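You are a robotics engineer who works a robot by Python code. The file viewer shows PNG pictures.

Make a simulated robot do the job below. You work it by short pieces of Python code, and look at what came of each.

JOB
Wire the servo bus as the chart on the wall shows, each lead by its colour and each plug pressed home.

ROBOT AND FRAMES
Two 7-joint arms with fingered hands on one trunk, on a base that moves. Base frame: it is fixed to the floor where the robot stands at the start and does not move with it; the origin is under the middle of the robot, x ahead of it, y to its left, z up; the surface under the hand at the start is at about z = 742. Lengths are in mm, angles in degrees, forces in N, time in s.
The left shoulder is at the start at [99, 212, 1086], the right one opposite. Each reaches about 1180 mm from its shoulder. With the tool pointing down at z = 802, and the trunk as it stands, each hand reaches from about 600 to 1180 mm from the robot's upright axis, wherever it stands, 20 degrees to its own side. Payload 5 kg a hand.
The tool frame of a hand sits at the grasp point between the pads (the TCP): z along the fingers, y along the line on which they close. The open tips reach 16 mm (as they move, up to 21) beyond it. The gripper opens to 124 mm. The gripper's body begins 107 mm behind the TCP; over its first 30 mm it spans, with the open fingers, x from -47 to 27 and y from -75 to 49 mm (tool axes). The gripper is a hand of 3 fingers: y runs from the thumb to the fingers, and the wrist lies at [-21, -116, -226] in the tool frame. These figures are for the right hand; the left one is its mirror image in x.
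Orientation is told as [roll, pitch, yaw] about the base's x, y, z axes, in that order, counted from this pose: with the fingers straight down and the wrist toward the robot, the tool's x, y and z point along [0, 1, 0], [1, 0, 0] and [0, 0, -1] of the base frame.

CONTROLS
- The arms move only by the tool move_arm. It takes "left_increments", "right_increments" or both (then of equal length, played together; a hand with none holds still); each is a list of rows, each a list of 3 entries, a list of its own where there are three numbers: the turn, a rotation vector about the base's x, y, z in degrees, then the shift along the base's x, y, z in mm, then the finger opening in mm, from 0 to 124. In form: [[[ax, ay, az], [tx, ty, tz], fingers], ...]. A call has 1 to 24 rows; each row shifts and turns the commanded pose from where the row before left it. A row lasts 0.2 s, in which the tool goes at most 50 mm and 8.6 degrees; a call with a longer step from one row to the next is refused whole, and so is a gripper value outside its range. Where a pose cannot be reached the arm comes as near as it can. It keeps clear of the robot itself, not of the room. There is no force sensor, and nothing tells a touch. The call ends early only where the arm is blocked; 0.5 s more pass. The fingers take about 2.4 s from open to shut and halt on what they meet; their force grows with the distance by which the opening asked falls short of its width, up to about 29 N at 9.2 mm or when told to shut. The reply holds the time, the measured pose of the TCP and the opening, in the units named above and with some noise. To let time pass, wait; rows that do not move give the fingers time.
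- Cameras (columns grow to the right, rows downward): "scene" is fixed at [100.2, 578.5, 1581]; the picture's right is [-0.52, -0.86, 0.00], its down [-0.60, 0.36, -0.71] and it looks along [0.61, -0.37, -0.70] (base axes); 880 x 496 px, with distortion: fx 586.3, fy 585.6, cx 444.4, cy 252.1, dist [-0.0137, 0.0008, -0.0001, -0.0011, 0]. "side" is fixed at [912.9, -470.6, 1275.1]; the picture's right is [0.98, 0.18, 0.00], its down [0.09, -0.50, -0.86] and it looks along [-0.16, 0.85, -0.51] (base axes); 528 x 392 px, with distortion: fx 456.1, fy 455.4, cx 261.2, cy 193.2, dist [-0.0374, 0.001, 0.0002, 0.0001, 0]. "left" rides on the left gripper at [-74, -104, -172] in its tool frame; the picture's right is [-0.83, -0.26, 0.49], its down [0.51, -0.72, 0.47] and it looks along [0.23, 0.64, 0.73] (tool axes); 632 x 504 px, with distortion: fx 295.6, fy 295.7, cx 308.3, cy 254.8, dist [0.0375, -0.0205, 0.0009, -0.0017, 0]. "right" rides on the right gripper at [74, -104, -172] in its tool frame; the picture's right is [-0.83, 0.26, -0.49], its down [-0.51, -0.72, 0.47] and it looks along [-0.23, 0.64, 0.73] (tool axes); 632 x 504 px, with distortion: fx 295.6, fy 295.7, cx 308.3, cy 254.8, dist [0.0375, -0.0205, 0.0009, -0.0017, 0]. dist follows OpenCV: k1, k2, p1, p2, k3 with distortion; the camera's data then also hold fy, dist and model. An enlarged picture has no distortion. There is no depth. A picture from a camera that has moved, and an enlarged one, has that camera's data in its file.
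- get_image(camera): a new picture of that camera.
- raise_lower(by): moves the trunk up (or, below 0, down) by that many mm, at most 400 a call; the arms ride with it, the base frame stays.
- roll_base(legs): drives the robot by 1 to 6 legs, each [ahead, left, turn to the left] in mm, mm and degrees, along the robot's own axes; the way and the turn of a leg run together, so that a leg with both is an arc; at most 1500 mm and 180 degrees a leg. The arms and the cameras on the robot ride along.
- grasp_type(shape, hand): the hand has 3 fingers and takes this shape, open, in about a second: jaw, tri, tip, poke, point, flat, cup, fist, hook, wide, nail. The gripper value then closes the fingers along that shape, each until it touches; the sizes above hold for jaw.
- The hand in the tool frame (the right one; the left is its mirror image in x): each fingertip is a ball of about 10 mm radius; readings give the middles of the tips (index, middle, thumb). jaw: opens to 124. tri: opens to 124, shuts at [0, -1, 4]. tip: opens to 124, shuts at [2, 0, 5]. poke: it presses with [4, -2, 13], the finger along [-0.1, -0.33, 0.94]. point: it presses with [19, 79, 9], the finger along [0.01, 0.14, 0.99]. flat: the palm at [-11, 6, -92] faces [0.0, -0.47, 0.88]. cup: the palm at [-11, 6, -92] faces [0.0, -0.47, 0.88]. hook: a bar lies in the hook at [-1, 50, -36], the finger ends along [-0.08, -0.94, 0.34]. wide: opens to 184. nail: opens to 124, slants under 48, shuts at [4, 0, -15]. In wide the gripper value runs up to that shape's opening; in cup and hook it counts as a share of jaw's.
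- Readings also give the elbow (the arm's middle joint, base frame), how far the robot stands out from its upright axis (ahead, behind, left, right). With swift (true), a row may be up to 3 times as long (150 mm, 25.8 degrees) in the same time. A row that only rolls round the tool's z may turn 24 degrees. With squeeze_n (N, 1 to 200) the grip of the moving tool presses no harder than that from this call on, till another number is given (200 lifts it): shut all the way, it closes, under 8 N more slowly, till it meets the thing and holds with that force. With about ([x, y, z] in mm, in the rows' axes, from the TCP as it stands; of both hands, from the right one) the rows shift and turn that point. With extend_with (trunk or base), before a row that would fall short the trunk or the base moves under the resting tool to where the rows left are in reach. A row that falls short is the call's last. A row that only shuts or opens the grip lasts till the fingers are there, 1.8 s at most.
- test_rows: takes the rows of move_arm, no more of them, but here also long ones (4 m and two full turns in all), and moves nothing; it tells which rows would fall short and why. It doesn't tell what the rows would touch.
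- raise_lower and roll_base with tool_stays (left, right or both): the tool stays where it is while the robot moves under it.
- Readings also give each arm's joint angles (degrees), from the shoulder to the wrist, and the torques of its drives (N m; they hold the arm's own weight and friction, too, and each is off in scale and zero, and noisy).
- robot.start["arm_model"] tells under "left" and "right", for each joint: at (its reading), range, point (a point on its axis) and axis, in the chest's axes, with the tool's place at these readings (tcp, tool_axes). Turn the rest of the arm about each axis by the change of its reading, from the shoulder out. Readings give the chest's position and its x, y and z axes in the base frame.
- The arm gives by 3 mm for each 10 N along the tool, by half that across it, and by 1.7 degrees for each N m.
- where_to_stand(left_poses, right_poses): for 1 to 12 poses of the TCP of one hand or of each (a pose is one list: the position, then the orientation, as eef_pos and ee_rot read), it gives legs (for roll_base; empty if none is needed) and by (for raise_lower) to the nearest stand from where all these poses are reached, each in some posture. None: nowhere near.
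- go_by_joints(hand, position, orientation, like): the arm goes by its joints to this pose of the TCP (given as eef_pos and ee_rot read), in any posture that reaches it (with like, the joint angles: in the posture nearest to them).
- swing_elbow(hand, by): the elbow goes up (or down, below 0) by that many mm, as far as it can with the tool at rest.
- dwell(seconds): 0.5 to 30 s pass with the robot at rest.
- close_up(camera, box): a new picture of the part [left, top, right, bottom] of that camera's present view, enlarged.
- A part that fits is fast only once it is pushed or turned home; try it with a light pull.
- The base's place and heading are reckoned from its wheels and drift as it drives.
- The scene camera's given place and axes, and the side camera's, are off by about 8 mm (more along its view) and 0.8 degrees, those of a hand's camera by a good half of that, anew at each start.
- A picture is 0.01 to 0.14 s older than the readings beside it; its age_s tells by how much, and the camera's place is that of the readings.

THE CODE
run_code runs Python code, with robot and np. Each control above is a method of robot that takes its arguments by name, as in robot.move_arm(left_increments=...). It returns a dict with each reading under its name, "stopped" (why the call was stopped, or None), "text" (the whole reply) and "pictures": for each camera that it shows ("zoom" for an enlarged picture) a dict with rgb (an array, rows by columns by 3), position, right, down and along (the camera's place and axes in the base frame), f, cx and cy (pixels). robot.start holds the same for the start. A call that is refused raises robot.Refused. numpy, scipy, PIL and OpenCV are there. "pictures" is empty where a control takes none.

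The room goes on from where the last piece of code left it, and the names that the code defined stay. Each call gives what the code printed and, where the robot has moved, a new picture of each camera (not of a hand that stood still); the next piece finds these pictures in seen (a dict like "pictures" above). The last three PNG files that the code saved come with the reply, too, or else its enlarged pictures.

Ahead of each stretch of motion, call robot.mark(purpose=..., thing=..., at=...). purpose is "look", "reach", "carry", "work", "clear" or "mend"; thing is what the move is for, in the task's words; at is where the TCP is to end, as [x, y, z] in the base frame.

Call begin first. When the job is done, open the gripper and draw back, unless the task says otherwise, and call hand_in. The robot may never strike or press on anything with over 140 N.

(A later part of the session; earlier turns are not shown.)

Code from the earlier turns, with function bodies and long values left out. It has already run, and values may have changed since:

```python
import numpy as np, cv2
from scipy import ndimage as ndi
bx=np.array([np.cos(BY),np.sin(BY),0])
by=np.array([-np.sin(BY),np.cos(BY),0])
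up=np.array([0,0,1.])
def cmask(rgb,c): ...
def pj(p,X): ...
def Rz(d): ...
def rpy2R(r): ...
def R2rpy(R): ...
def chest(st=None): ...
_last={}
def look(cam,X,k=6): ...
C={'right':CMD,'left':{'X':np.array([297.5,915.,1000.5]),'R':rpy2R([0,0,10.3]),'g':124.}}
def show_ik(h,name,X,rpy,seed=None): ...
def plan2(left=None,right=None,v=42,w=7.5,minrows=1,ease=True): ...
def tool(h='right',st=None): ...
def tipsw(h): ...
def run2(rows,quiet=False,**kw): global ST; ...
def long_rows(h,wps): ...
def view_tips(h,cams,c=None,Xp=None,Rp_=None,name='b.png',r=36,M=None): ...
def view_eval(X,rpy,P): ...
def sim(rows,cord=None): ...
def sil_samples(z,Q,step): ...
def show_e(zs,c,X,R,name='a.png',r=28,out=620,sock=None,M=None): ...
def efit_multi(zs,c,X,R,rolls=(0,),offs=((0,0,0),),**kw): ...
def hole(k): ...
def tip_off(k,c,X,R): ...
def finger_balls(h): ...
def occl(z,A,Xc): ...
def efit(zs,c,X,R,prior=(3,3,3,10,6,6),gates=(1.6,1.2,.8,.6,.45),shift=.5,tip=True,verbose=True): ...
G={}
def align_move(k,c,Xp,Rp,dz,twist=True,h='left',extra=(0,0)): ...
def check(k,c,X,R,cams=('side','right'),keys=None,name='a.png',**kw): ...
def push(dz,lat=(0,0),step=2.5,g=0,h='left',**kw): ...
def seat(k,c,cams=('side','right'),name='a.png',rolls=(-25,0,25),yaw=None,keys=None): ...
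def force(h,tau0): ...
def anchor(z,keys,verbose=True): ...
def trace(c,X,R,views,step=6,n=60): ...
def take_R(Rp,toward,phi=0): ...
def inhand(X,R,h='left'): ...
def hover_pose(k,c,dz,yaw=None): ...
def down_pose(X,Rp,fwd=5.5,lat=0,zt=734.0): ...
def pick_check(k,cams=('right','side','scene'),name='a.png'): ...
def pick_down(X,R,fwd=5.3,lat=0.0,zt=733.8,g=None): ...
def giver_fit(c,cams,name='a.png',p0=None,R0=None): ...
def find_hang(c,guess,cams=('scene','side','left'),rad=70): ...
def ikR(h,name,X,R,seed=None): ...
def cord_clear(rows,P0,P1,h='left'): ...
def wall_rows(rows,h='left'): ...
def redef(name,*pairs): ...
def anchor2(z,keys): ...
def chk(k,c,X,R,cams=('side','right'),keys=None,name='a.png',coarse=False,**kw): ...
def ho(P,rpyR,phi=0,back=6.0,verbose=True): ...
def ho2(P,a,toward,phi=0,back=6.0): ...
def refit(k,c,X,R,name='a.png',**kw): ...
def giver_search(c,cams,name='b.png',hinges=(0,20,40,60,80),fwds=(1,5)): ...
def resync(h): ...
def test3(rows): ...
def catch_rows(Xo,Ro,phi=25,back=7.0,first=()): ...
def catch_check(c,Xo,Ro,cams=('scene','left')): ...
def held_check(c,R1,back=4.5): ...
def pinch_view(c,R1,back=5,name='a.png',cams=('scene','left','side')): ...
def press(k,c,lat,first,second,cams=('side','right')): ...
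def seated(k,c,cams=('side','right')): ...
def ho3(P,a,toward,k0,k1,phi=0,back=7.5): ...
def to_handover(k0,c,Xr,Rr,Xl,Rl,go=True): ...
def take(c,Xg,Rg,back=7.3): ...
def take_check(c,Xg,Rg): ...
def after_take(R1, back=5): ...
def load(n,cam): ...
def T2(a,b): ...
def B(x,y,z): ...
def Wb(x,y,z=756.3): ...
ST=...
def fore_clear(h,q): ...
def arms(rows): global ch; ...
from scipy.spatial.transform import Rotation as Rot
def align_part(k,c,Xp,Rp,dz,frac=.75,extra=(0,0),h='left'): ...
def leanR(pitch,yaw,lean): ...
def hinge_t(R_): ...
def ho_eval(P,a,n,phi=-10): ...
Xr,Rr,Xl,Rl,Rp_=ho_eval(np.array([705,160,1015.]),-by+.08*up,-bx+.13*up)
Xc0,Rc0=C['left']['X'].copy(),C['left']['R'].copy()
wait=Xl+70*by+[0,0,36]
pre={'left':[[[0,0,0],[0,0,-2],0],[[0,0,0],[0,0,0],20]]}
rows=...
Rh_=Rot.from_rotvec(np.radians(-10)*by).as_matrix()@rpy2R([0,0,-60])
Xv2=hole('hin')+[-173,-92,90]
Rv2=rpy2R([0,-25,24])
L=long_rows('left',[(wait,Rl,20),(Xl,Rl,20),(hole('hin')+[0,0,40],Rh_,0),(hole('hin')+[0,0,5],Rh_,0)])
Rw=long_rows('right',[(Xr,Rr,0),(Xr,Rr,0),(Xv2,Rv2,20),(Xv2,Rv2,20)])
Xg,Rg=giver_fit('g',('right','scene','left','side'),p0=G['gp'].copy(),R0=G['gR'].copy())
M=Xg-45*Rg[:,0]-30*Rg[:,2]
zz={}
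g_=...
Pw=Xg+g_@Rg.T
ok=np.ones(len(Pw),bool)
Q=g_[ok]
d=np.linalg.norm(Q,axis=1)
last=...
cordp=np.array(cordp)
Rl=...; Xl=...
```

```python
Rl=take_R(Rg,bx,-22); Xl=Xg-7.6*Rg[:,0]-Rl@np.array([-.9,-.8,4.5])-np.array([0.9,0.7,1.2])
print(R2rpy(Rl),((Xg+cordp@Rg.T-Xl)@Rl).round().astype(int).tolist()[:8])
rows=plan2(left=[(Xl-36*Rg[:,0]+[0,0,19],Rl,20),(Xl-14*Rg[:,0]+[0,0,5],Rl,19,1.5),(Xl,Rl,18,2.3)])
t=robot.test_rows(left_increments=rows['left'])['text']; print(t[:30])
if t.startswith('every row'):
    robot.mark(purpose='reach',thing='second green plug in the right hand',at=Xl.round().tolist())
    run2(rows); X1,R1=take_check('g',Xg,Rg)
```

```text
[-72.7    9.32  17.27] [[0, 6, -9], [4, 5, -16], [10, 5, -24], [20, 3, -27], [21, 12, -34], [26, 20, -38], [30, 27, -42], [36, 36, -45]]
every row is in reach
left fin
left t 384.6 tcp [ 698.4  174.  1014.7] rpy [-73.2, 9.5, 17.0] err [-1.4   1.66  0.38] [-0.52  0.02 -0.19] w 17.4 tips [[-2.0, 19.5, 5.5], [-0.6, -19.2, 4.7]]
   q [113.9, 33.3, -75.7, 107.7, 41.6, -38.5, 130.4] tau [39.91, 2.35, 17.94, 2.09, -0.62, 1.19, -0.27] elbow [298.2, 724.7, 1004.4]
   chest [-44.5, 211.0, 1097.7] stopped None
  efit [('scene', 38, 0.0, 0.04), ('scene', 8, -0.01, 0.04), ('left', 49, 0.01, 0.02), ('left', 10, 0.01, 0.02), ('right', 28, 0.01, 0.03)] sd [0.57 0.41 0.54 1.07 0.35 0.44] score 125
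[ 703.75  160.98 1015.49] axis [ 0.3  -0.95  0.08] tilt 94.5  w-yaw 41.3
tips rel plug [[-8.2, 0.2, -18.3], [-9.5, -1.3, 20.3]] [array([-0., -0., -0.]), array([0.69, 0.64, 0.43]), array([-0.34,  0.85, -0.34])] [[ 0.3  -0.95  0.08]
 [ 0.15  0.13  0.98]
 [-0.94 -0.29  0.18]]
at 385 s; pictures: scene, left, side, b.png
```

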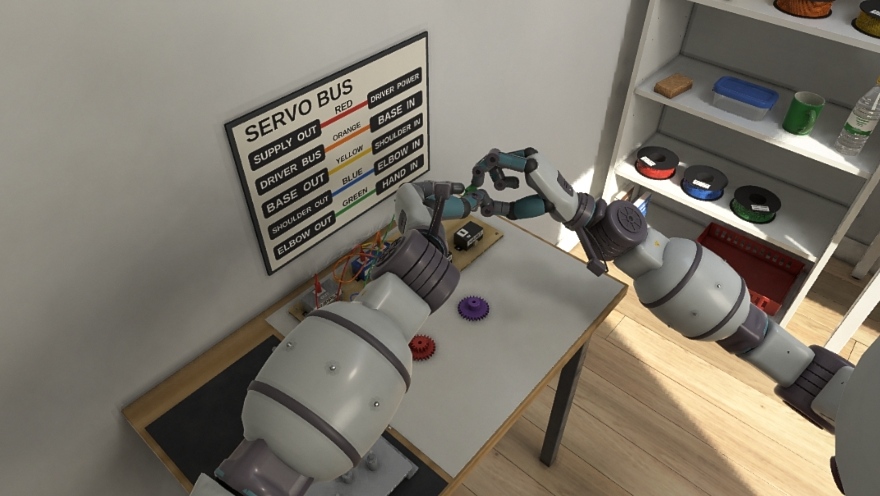

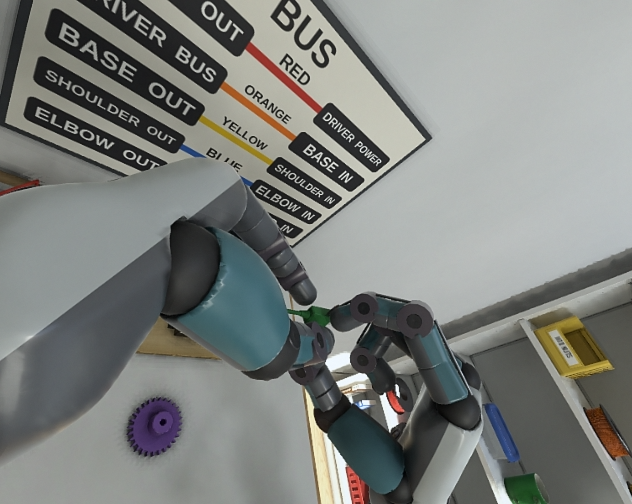

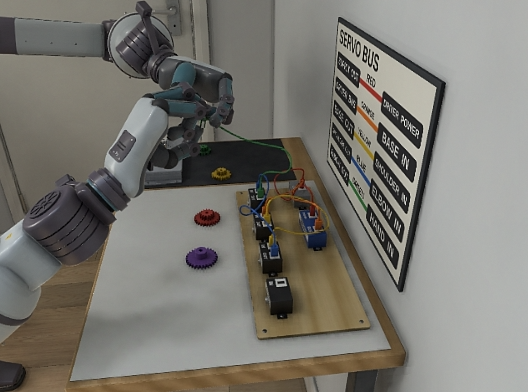

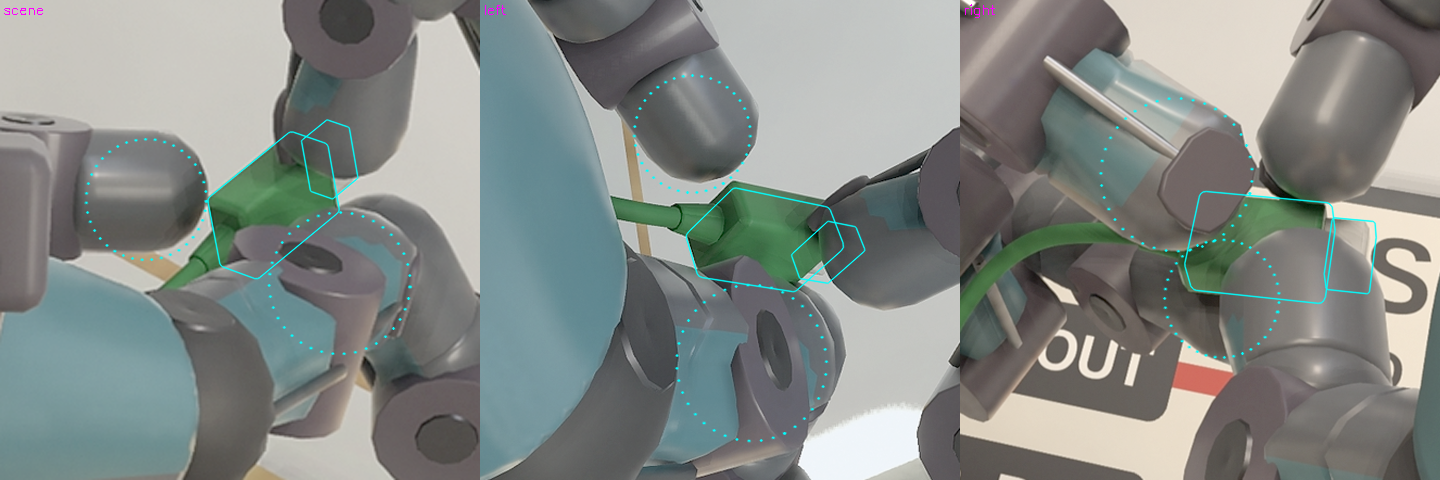

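```python
d=1.9*R1[:,0]+0.8*R1[:,1]-2.4*R1[:,2]
r=run2({'left':[[[0,0,0],d.tolist(),14],[[0,0,0],[0,0,0],12],[[0,0,0],[0,0,0],0]]},squeeze_n=14)
X2,R2=take_check('g',X1,R1)
```

```text
left t 386.4 tcp [ 701.9  173.8 1015.7] rpy [-73.2, 9.5, 17.1] err [-0.86  2.47  0.87] [-0.52  0.02 -0.09] w 7.1 tips [[-3.1, 9.2, 5.6], [-0.2, -18.0, 2.8]]
   q [114.1, 33.1, -75.7, 107.1, 41.9, -38.4, 130.1] tau [41.02, 3.19, 17.63, 2.78, -0.41, 1.43, -0.28] elbow [298.7, 721.6, 1003.8]
   chest [-44.6, 210.9, 1097.7] stopped None
  efit [('scene', 9, 0.01, 0.02), ('right', 15, 0.01, 0.05)] sd [0.73 1.07 0.84 2.97 1.94 1.04] score 23
[ 704.35  161.9  1015.27] axis [ 0.25 -0.97  0.04] tilt 92.1  w-yaw 28.0
tips rel plug [[-6.3, 2.1, -10.0], [-8.5, 0.4, 17.4]] [array([-0., -0., -0.]), array([ 0.,  0., -0.]), array([-0.13,  0.03,  0.18])] [[ 0.25 -0.97  0.04]
 [ 0.14  0.07  0.99]
 [-0.96 -0.24  0.15]]
at 387 s; pictures: scene, left, side, b.png
```

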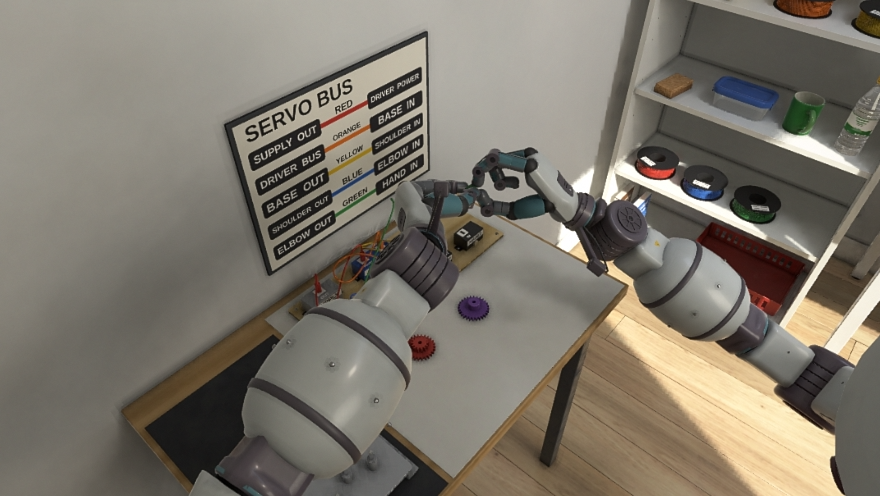

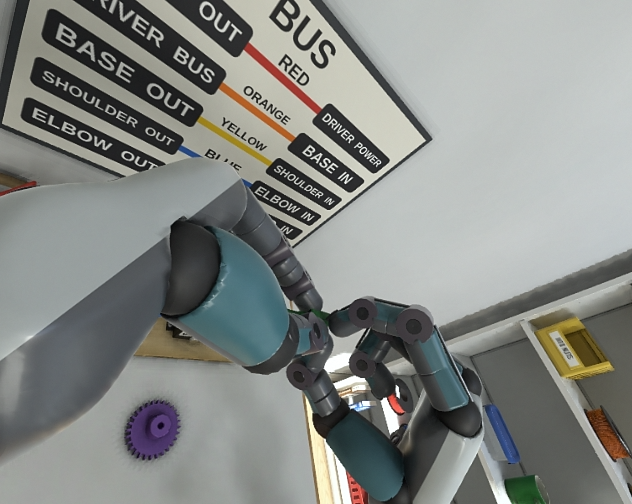

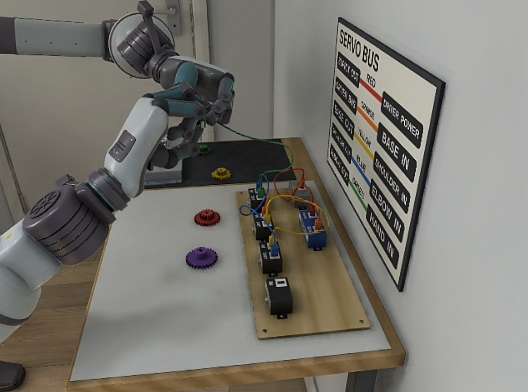

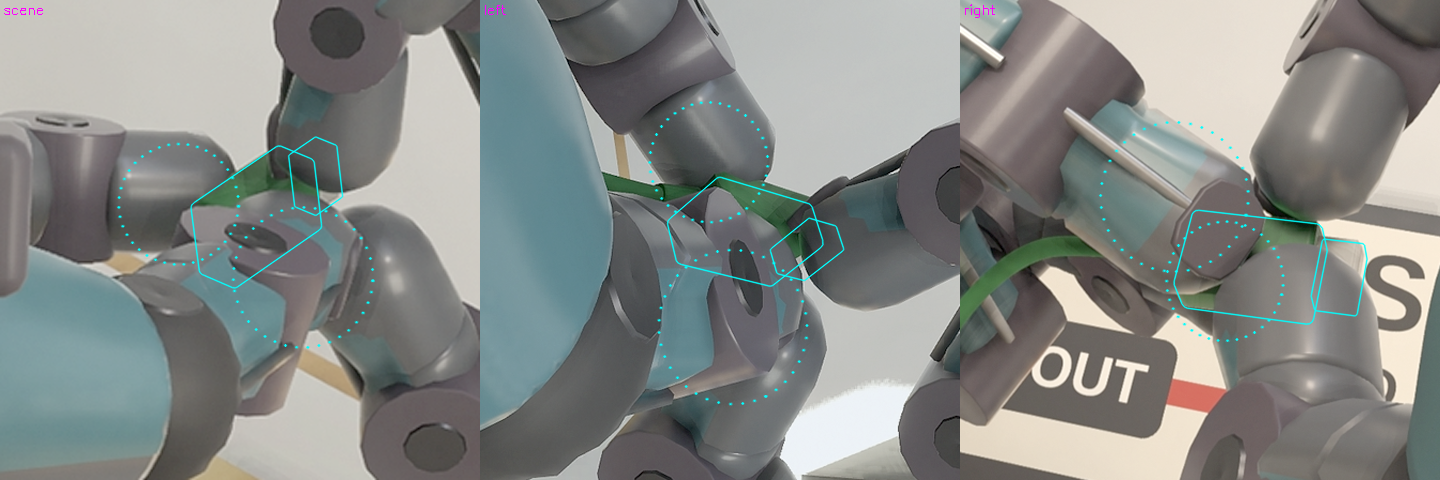

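```python
r=robot.dwell(seconds=0.5)
print({k:r[k] for k in r if 'finger' in k or 'grip' in k or 'open' in k or 'width' in k})
for k in r:
    if k in ST: ST[k]=r[k]
_last.clear()
view_tips('left',('scene','left','right','side'),'g',X2,R2,r=26)
```

```text
{'left_gripper_width': 5.6, 'left_fingertips': [[-3.9, 8.5, 5.3], [12.2, -2.2, -70.1], [0.0, -13.5, 3.5]], 'right_gripper_width': 7.3, 'right_fingertips': [[6.0, 10.6, -15.0], [-12.7, -3.6, -68.7], [3.0, -14.5, -16.5]]}
at 388 s; pictures: scene, side, b.png
```

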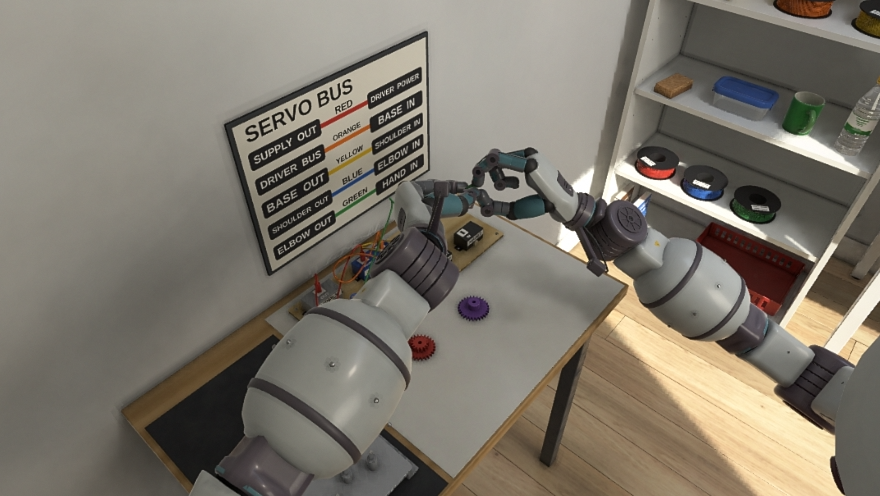

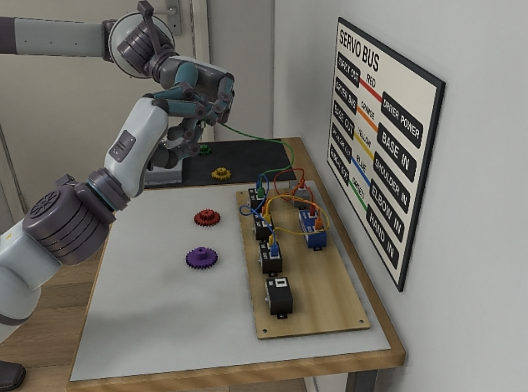

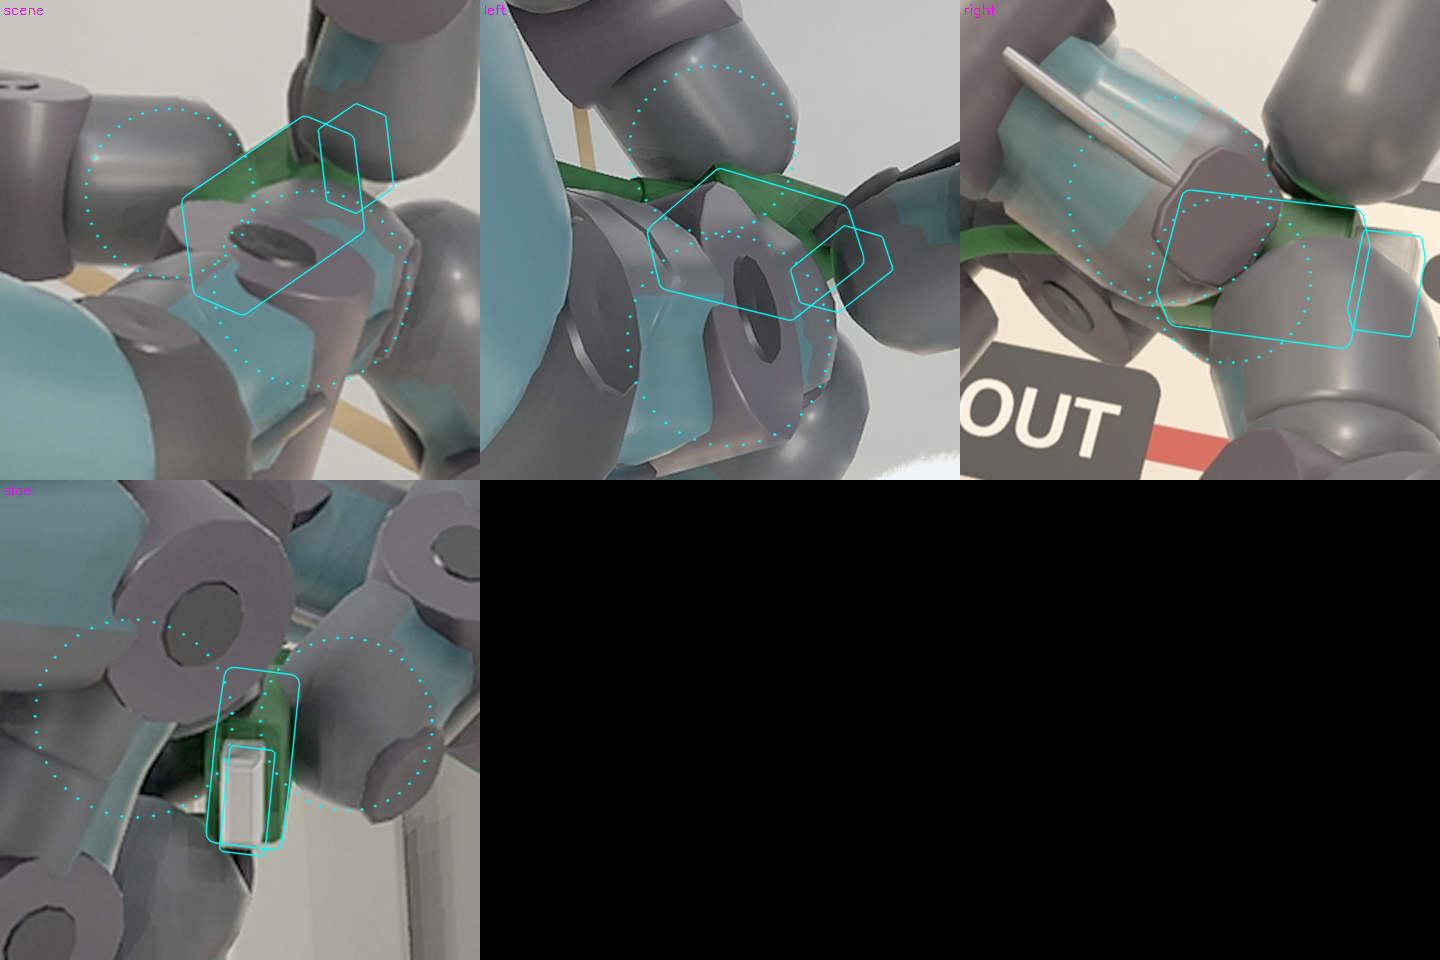

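```python
a_=R1[:,0]; n_=R1[:,2]; Xr0=C['right']['X'].copy()
robot.mark(purpose='clear',thing='second green plug, handed over',at=(Xr0+48*a_+10*n_).round().tolist())
r=run2({'right':[[[0,0,0],[0,0,0],20],[[0,0,0],(8*a_+2*n_).tolist(),20],[[0,0,0],(18*a_+4*n_).tolist(),20],[[0,0,0],(16*a_+3*n_).tolist(),20],[[0,0,0],(6*a_+1*n_).tolist(),20]]})
zs=[look(k,X2) for k in ('scene','right','side','left')]
for z in zs: z['fb']=finger_balls('left')+finger_balls('right')
X3,R3=efit_multi(zs,'g',X2,R2,rolls=(-12,0,12),offs=((0,0,0),(1.5,0,0),(-1.5,0,0),(0,0,1.5),(0,0,-1.5)),shift=1.2,prior=(3,3,3,10,8,8),gates=(2.5,1.8,1.2,.8,.6))
print('tips rel plug',((tipsw('left')[[0,2]]-X3)@R3).round(1).tolist()); show_e(zs,'g',X3,R3,out=480)
```

```text
right t 390.1 tcp [ 714.6  109.  1020. ] rpy [39.7, -77.2, 14.0] err [-0.09 -1.4  -0.04] [-0.    0.07  0.02] w 19.0 tips [[6.0, 20.5, -13.5], [3.5, -21.0, -15.5]]
   q [56.2, 39.3, -6.7, 108.8, -47.8, 17.1, 112.4] tau [20.57, 19.9, 15.44, 12.03, 0.78, -0.34, 0.32] elbow [217.6, -263.2, 743.9]
   chest [-44.5, 211.0, 1097.6] stopped None
  efit [('scene', 20, -0.19, 0.19), ('scene', 36, 0.19, 0.19), ('right', 57, 0.01, 0.03), ('right', 47, 0.02, 0.03), ('side', 73, -0.02, 0.14), ('left', 17, -0.04, 0.04), ('left', 16, 0.13, 0.13)] sd [0.07 0.1  0.08 0.42 0.21 0.21] score 153
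[ 703.26  162.23 1015.65] axis [ 0.24 -0.97  0.08] tilt 94.3  w-yaw 111.5
tips rel plug [[-5.8, 1.2, -10.5], [-7.9, 1.1, 10.8]]
at 390 s; pictures: scene, right, side, a.png
```

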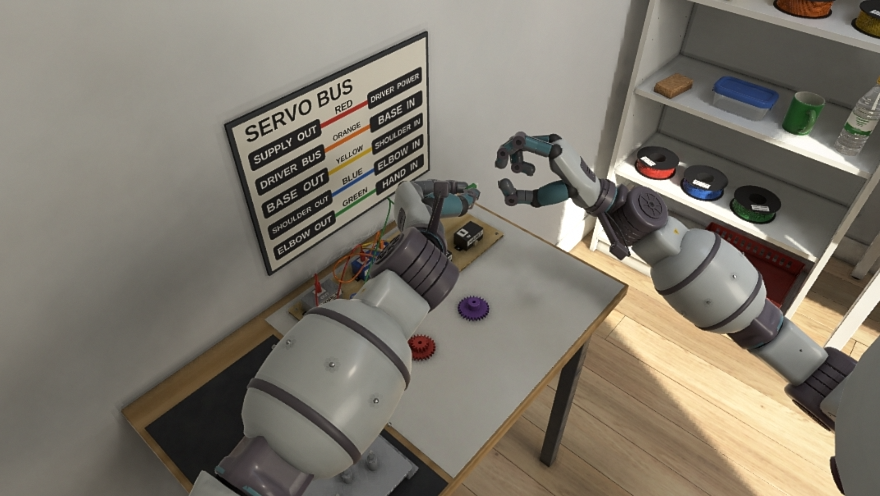

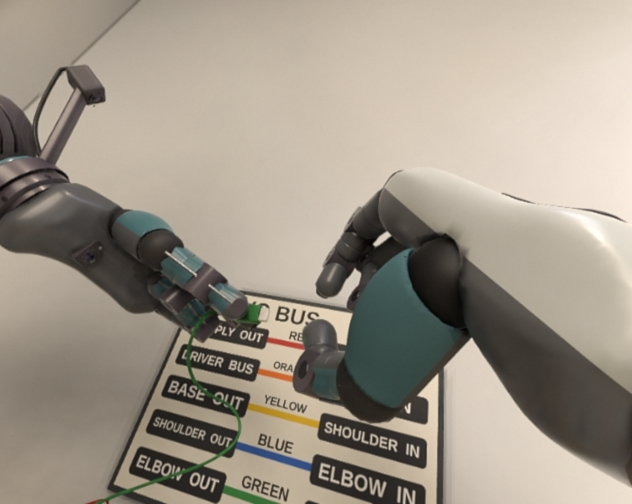

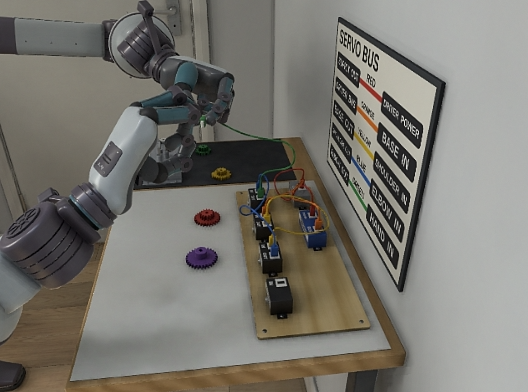

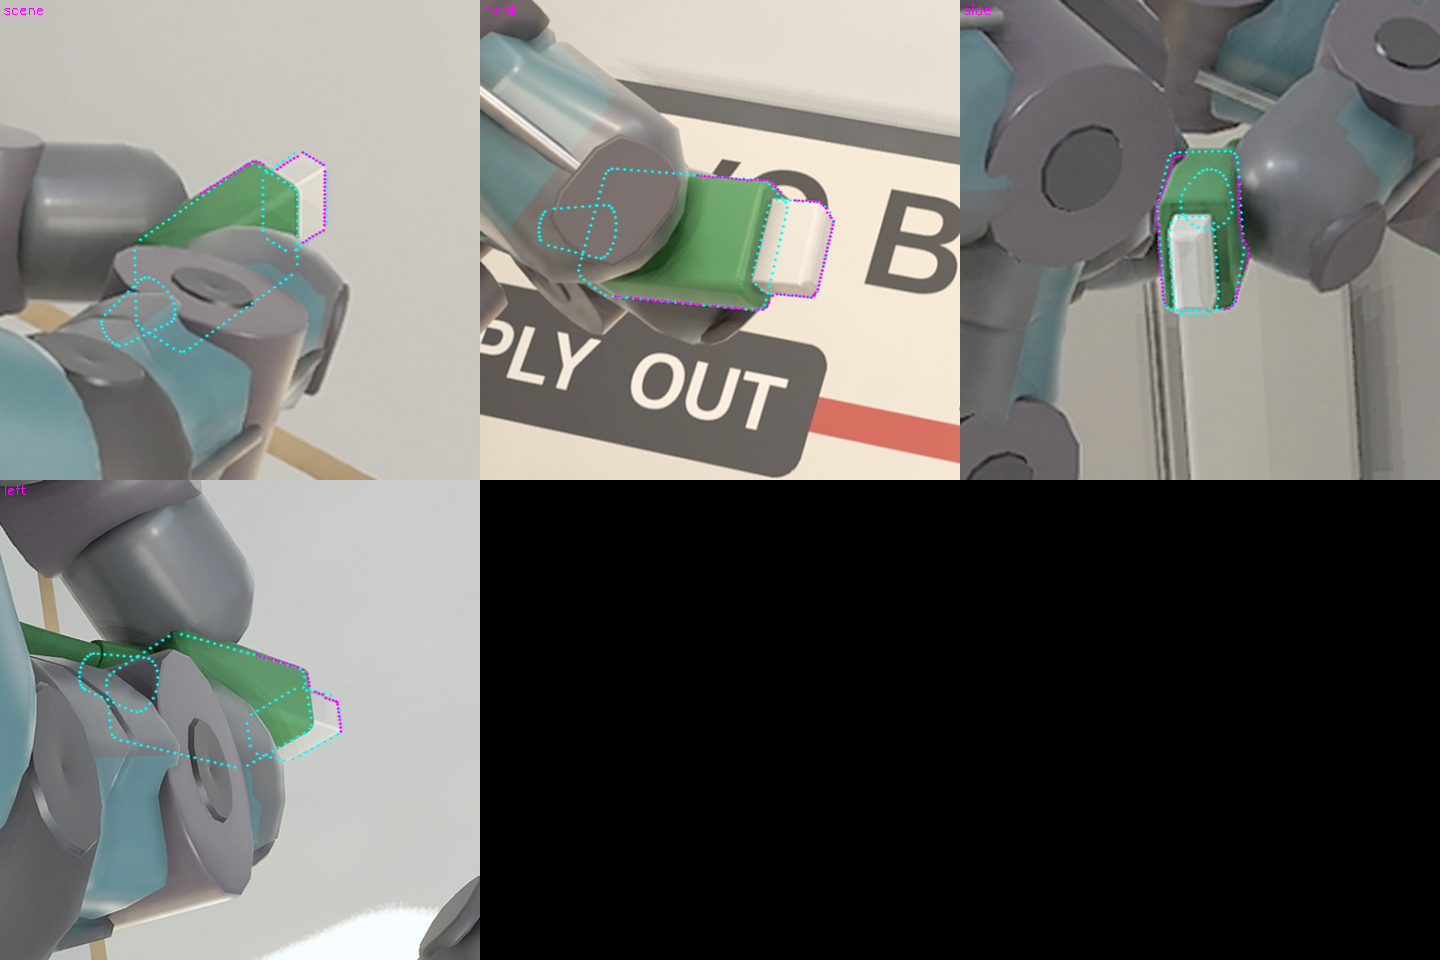

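```python
Xt,Rt=tool('left'); G['pt']=Rt.T@(X3-(C['left']['X']+[-0.3,1.5,0.8])); G['Rt']=Rt.T@R3
Ph,Rh=hover_pose('hin','g',7); print(Ph,R2rpy(Rh)); ch=chest(); ikR('left','hover',Ph,Rh,np.array([114,-1,-78,57,66,-50,-16.]))
for Xv,rpy in [((671,-11,870),(0,-25,24)),((660,-30,900),(0,-40,28)),((650,-40,910),(0,-48,30))]:
    view_eval(Xv,rpy,hole('hin')); show_ik('right','',Xv,rpy)
Xv=np.array([660,-30,900.]); Rv=rpy2R([0,-40,28]); XL,RL=C['left']['X'].copy(),C['left']['R'].copy(); XR,RR=C['right']['X'].copy(),C['right']['R'].copy()
sl=lambda A,B_,t: Rot.from_rotvec(t*Rot.from_matrix(B_@A.T).as_rotvec()).as_matrix()@A
rows=plan2(left=[(XL,RL,0,2),(np.array([765,160,955.]),sl(RL,Rh,.5),0),(Ph+[-8,8,48],Rh,0),(Ph,Rh,0,3.2)],
           right=[(np.array([690,25,985.]),sl(RR,Rv,.4),20,4),(Xv,Rv,20,6),(Xv,Rv,20,9)],v=38,w=6.8)
sim(rows,cord=[hole('eout')+[0,0,40],('left',[12,0,-30])]); arms(rows); test3(rows)
```

```text
[844.28  79.54 813.32] [ 20.54  -3.84 -62.19]
left hover err 0.0 margin 21 [113.  -1. -73.  58.  63. -52. -21.] elbow [402. 460. 984.] wrist [ 731.  167. 1024.]
(671, -11, 870) (0, -25, 24) px [271.39 264.51] dist 420 elev 29 az(from front) -3 cord span 210
right  err 0.0 margin 21 [ 56.  65. -15. 123.  46. -51.  29.] elbow [ 185. -401.  902.] wrist [ 497. -112. 1025.]
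(660, -30, 900) (0, -40, 28) px [242.49 311.83] dist 450 elev 24 az(from front) 1 cord span 240
right  err 0.0 margin 19 [ 51.  85. -24. 125.  16. -20.  68.] elbow [ 137. -455. 1040.] wrist [ 464. -159.  998.]
(650, -40, 910) (0, -48, 30) px [230.2  337.09] dist 463 elev 21 az(from front) 3 cord span 257
right  err 0.1 margin 19 [ 47.  91. -27. 125. -38. -18. 122.] elbow [ 124. -460. 1088.] wrist [ 448. -181.  975.]
25 rows; hands apart [68, 83, 101, 117, 129, 138, 147, 155, 164, 172, 179, 182, 181, 178, 175, 172, 168, 154, 139, 127, 117, 111, 106, 104, 104] 
 wall min 138 lowest 814 cord span [246, 246, 246, 245, 243, 239, 235, 230, 226, 222, 220, 219, 220, 223, 229, 237, 245, 254, 262, 268, 271, 272, 272, 272, 272]
left forearm-table [204, 204, 209, 232, 254, 273, 284, 293, 300, 305, 306, 308, 308, 307, 306, 304, 300, 296, 289, 281, 270, 257, 242, 231, 225] min margin 22 end [ 129.   -1. -105.   58.   90.  -34.  -14.]
right forearm-table [106, 126, 149, 173, 183, 192, 198, 201, 204, 206, 210, 215, 224, 224, 224, 224, 224, 224, 224, 224, 224, 224, 224, 224, 224] min margin 19 end [ 73.  87. -47. 125.  10. -20.  75.]
Traceback (most recent call last):
  File "code246", line 9, in <module>
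    sim(rows,cord=[hole('eout')+[0,0,40],('left',[12,0,-30])]); arms(rows); test3(rows)
                                                                            ~~~~~^^^^^^
  File "code133", line 3, in test3
    r=robot.test_rows(**{h+'_increments':p for h,p in rows.items()}); print(r['text'][:700])
Refused: the rows must be a list of 1 to 24 entries
at 390 s; pictures: none, as the robot has not moved
```

```python
rows=plan2(left=[(XL,RL,0,1.2),(np.array([765,160,955.]),sl(RL,Rh,.5),0),(Ph+[-8,6,48],Rh,0),(Ph,Rh,0,3.0)],
           right=[(np.array([690,25,985.]),sl(RR,Rv,.4),20,4),(Xv,Rv,20,6),(Xv,Rv,20,8)],v=40,w=7.4)
sim(rows,cord=[hole('eout')+[0,0,40],('left',[12,0,-30])])
t=robot.test_rows(**{h+'_increments':p for h,p in rows.items()})['text']; print(t[:200])
if t.startswith('every row'):
    robot.mark(purpose='carry',thing='second green plug to HAND IN',at=Ph.round().tolist())
    r=run2(rows)
    Xp,Rp=chk('hin','g',*G['exp'],cams=('side','right'),keys=['hin'],coarse=True,rolls=(-10,0,10),offs=((0,0,0),(0,2,0),(0,-2,0),(2,0,0),(-2,0,0),(0,0,2),(0,0,-2)))
    TAU0=np.array(ST['left_joint torques'])
```

```text
23 rows; hands apart [68, 84, 102, 118, 131, 140, 149, 159, 168, 175, 180, 180, 175, 172, 169, 157, 140, 126, 116, 110, 106, 104, 104] 
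 wall min 138 lowest 814 cord span [246, 246, 246, 243, 239, 234, 230, 225, 222, 219, 219, 221, 227, 234, 243, 253, 262, 269, 273, 273, 273, 272, 272]
every row is in reach
left fingertips at the last pose, as now bent (base frame): [[847.0, 71.0, 809.0], [830.0, 82.0, 884.0], [840.0, 93.0, 811.0]]
right fingertips at the last pose, as now bent (bas
left t 395.0 tcp [843.   80.8 813.4] rpy [20.2, -3.9, -62.2] err [-1.28  1.26  0.08] [-0.21  0.27 -0.03] w 5.6 tips [[-3.9, 8.5, 5.3], [0.8, -12.2, 3.3]]
   q [128.9, -0.7, -104.2, 58.1, 89.7, -35.3, -14.9] tau [49.48, 3.17, 14.11, -3.55, 0.22, 1.34, -0.08] elbow [410.4, 464.7, 1098.8]
right t 395.0 tcp [660.7 -29.2 900.6] rpy [-0.1, -40.2, 28.1] err [0.7 0.8 0.6] [ 0.03 -0.21  0.04] w 19.0 tips [[6.0, 20.5, -13.5], [3.5, -21.0, -15.5]]
   q [72.3, 86.9, -46.7, 124.7, 9.9, -19.9, 75.3] tau [13.18, 24.59, 21.75, 4.43, -0.74, 0.49, 0.35] elbow [140.1, -457.6, 1058.0]
   chest [-44.6, 211.1, 1097.9] stopped None
anchor side -0.01 0.03 mm n 54 mad 0.11 px
coarse right [0.33 0.33]
anchor right 0.65 0.57 mm n 56 mad 0.16 px
  efit [('side', 13, 0.02, 0.02), ('right', 29, 0.0, 0.04), ('right', 29, 0.09, 0.17), ('right', 16, -0.0, 0.08)] sd [0.53 0.19 0.14 0.42 0.16 2.12] score 57
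[837.76  80.27 804.38] axis [ 0.01  0.07 -1.  ] tilt 4.2  w-yaw -164.2
tip rel. socket (bx,by,up): -6.27 2.04 8.56  axis lean (bx,by) deg: 1.6 3.9  twist -2.2
tips rel plug [[-3.8, -5.3, -9.8], [-4.5, -4.7, 11.5]]
at 395 s; pictures: scene, right, left, side, a.png
```

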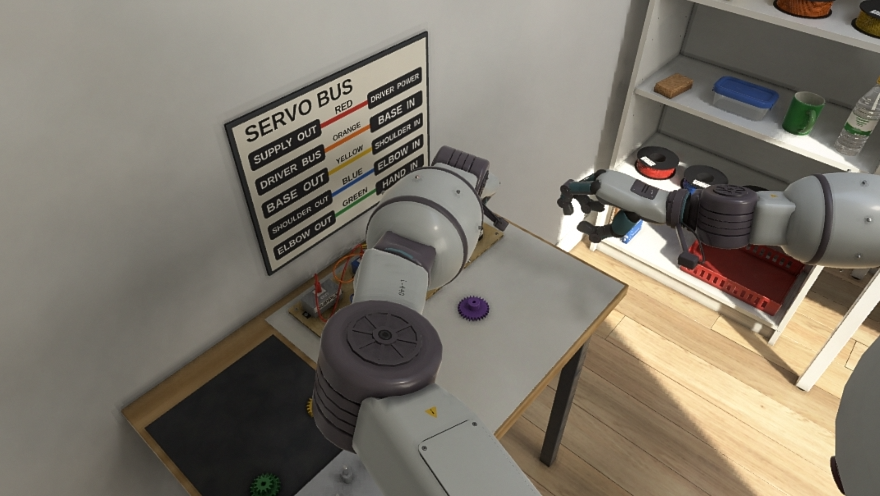

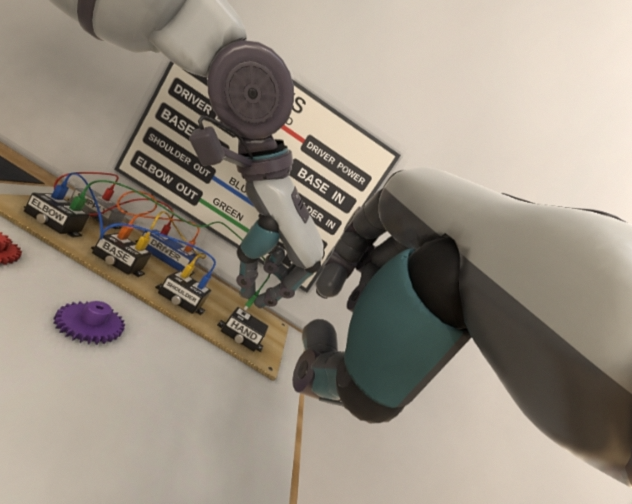

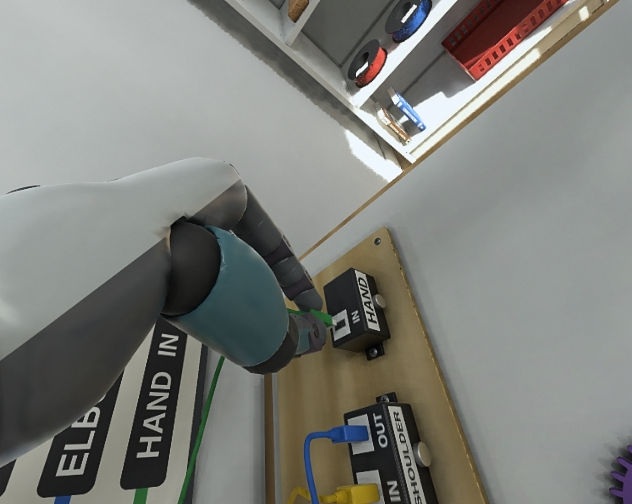

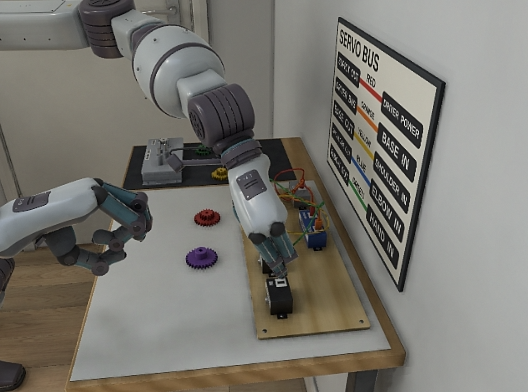

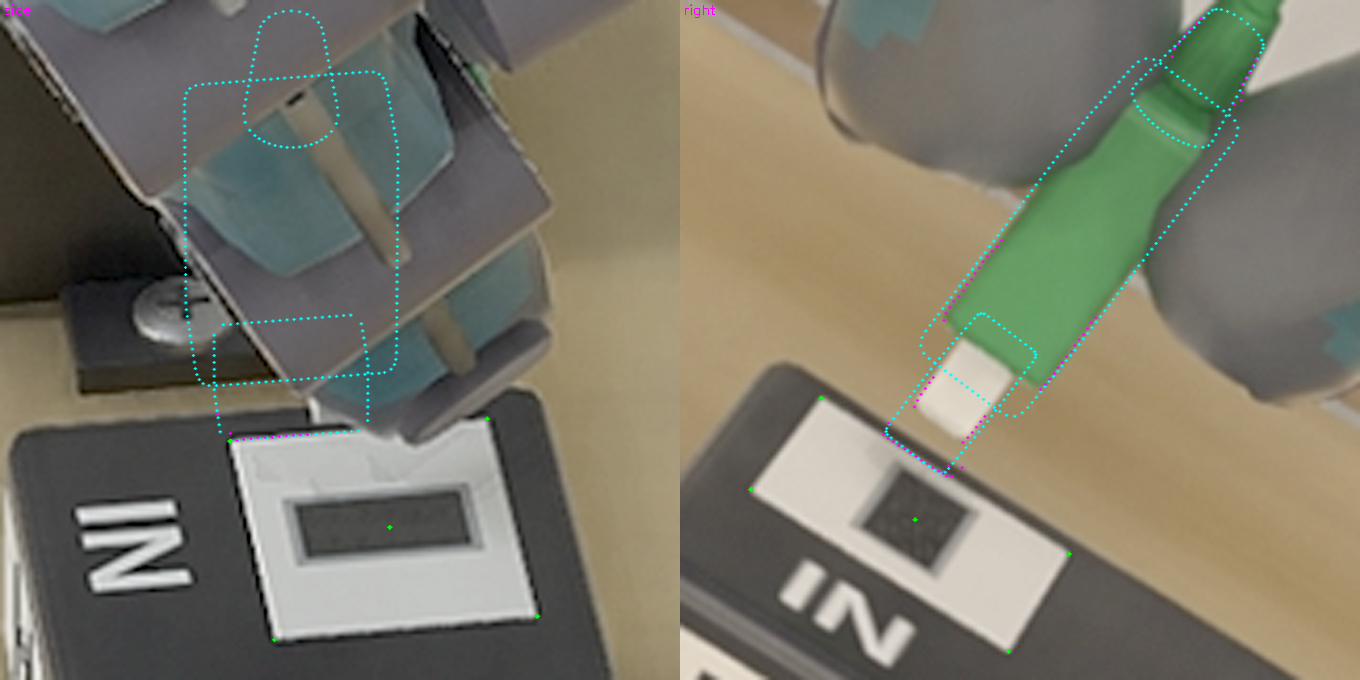

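```python
Xe,Re=G['exp']
zs=[look(cam,hole('hin')+[0,0,8]) for cam in ('left','right','side')]
for z in zs: anchor(z,['hin']); z['fb']=finger_balls('left')
G['zs']=zs[:2]
Xp,Rp=refit('hin','g',Xe+[0,0,1.5],Re,prior=(2,2,2,6,4,4),offs=((0,0,0),(0,1.5,0),(0,-1.5,0),(1.5,0,0),(-1.5,0,0),(0,0,1.5),(0,0,-1.5)),name='b.png')
show_e(zs,'g',Xp,Rp,sock='hin',M=(Xp+hole('hin'))/2+[0,0,3],r=22,out=520)
```

```text
coarse left [ 1.   -0.67]
anchor left -0.55 -0.55 mm n 52 mad 0.25 px
coarse right [0.   0.33]
anchor right 0.99 0.57 mm n 56 mad 0.16 px
anchor side -0.01 0.04 mm n 54 mad 0.11 px
  efit [('left', 17, 0.06, 0.1), ('left', 25, -0.0, 0.03), ('right', 30, 0.02, 0.03), ('right', 35, 0.17, 0.17), ('right', 14, 0.16, 0.16)] sd [0.19 0.07 0.11 0.52 0.18 0.79] score 67
[843.46  82.09 804.38] axis [ 0.03  0.07 -1.  ] tilt 4.4  w-yaw -161.9
tip rel. socket (bx,by,up): 0.03 1.87 8.56  axis lean (bx,by) deg: 2.7 3.4  twist 0.1
tips rel plug [[-3.9, 1.0, -10.0], [-4.8, 0.7, 11.3]]
at 395 s; pictures: b.png, a.png
```

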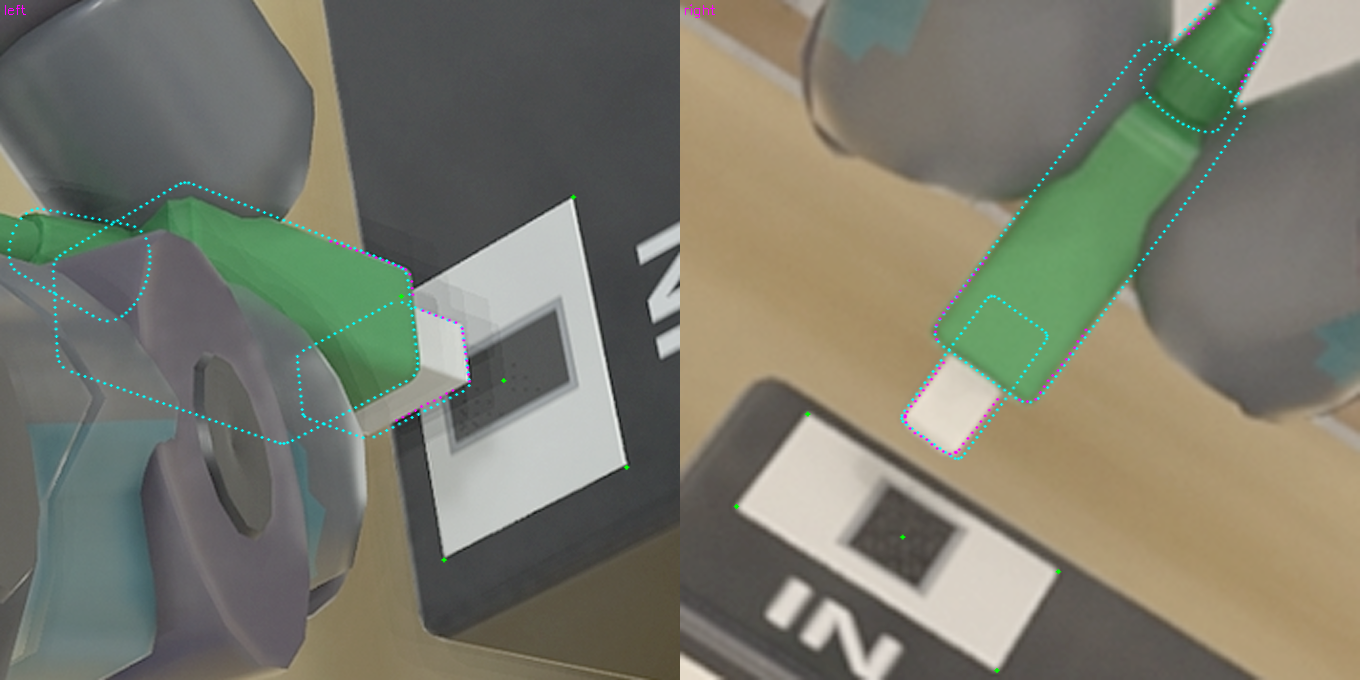

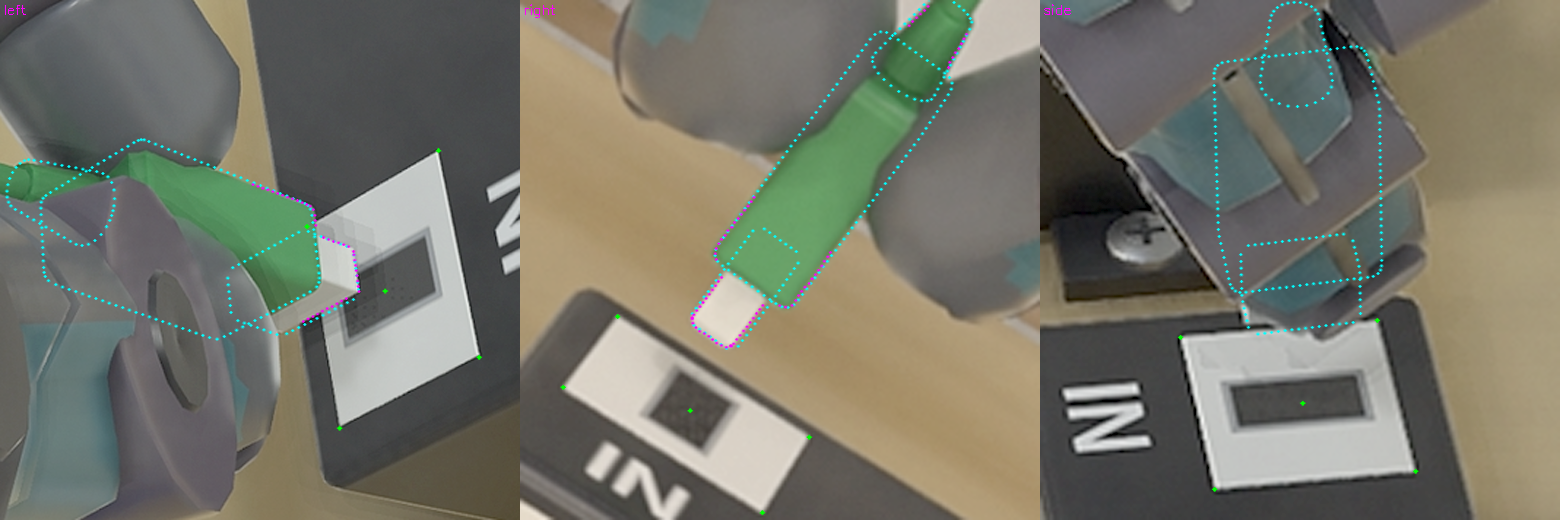

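```python
Pa,Ra=align_move('hin','g',Xp,Rp,1.6,extra=(-.3,0),twist=False)
Ra=Rz(-1.5)@Ra
print(Pa-C['left']['X'])
r=run2(plan2(left=[(Pa,Ra,0,2)]))
Xp,Rp=chk('hin','g',*G['exp'],cams=('left','right'),keys=['hin'],coarse=True,prior=(2,2,2,6,4,4))
print(force('left',TAU0))
```

```text
[ 0.94 -0.07 -6.84]
left t 396.3 tcp [844.9  80.6 806.6] rpy [16.8, -6.9, -63.2] err [-0.32  1.13  0.12] [-0.34  0.33  0.22] w 5.6 tips [[-3.9, 8.5, 5.3], [0.8, -12.2, 3.3]]
   q [126.0, 0.6, -100.2, 56.8, 94.0, -34.7, -21.3] tau [49.57, 1.41, 14.7, -2.0, 0.31, 1.45, 0.05] elbow [409.0, 479.5, 1077.3]
   chest [-44.6, 210.9, 1098.0] stopped None
coarse left [-0. -2.]
anchor left 0.63 -0.17 mm n 45 mad 0.40 px
coarse right [1.33 1.  ]
anchor right -0.34 -0.09 mm n 51 mad 0.08 px
  efit [('left', 17, 0.05, 0.06), ('left', 27, 0.03, 0.09), ('right', 31, -0.0, 0.03), ('right', 35, 0.19, 0.19), ('right', 12, 0.03, 0.04)] sd [0.17 0.06 0.11 0.45 0.17 0.79] score 70
[845.17  82.76 797.7 ] axis [-0.02 -0.   -1.  ] tilt 1.2  w-yaw -160.8
tip rel. socket (bx,by,up): 0.76 1.05 1.85  axis lean (bx,by) deg: -1.2 0.2  twist 1.2
tips rel plug [[-3.8, 2.0, -11.3], [-4.5, 0.9, 9.9]]
[ 1.23  1.47 -0.45]
at 396 s; pictures: scene, left, side, a.png
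```

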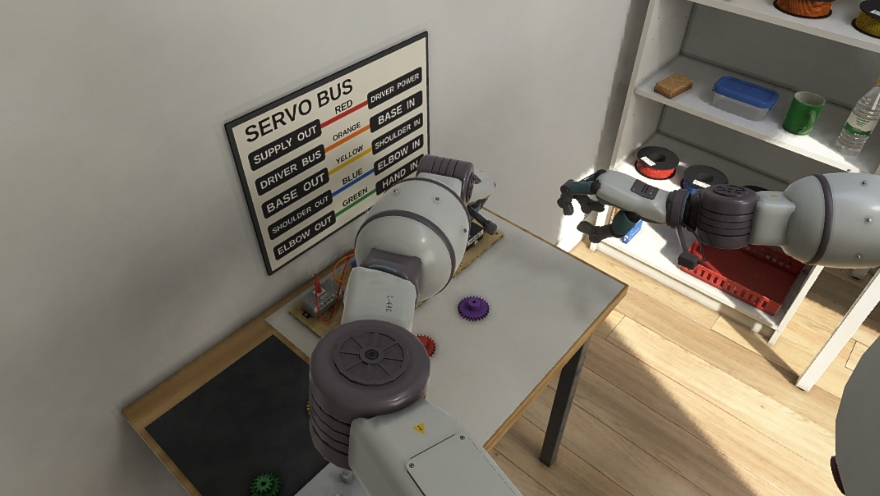

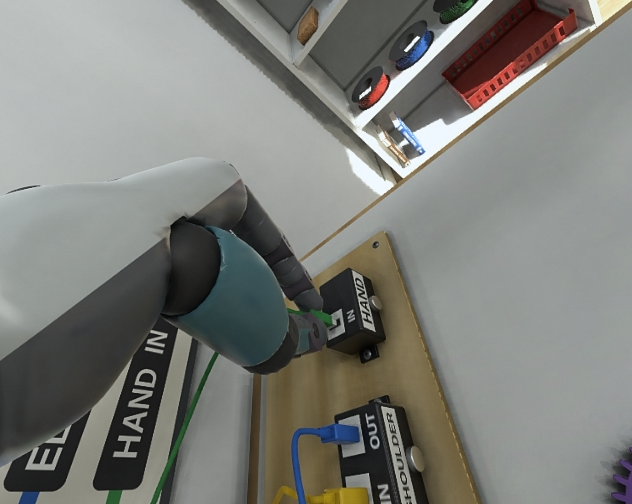

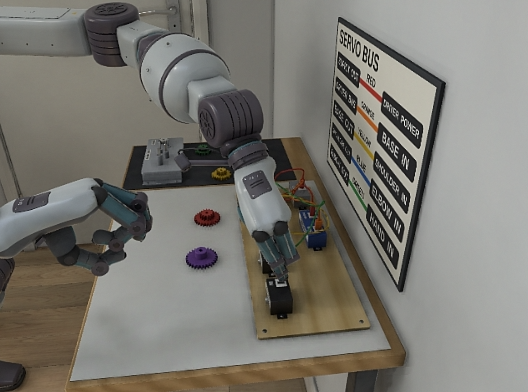

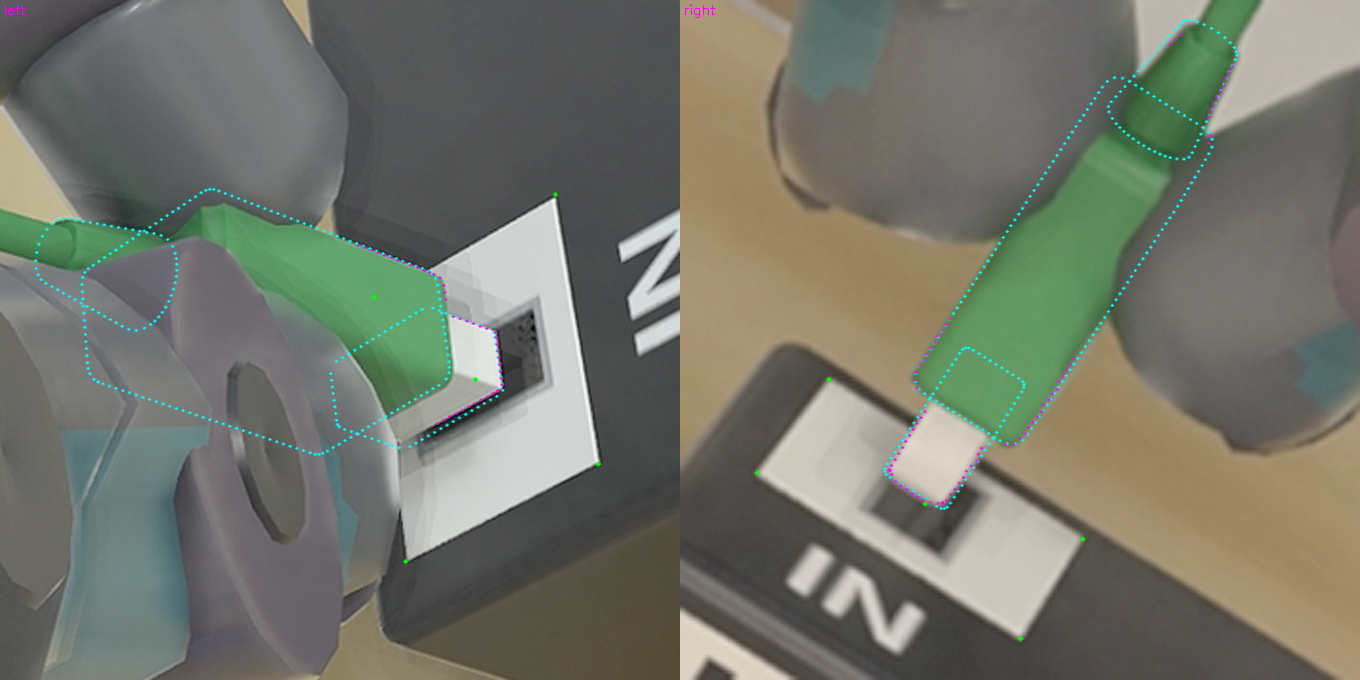

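```python
z=look('side',hole('hin')+[0,0,8]); anchor(z,['hin'])
show_e([z],'g',Xp,Rp,sock='hin',M=hole('hin')+[0,0,5],r=14,out=600,name='b.png')
```

```text
anchor side -0.00 0.02 mm n 38 mad 0.09 px
at 396 s; pictures: b.png
```

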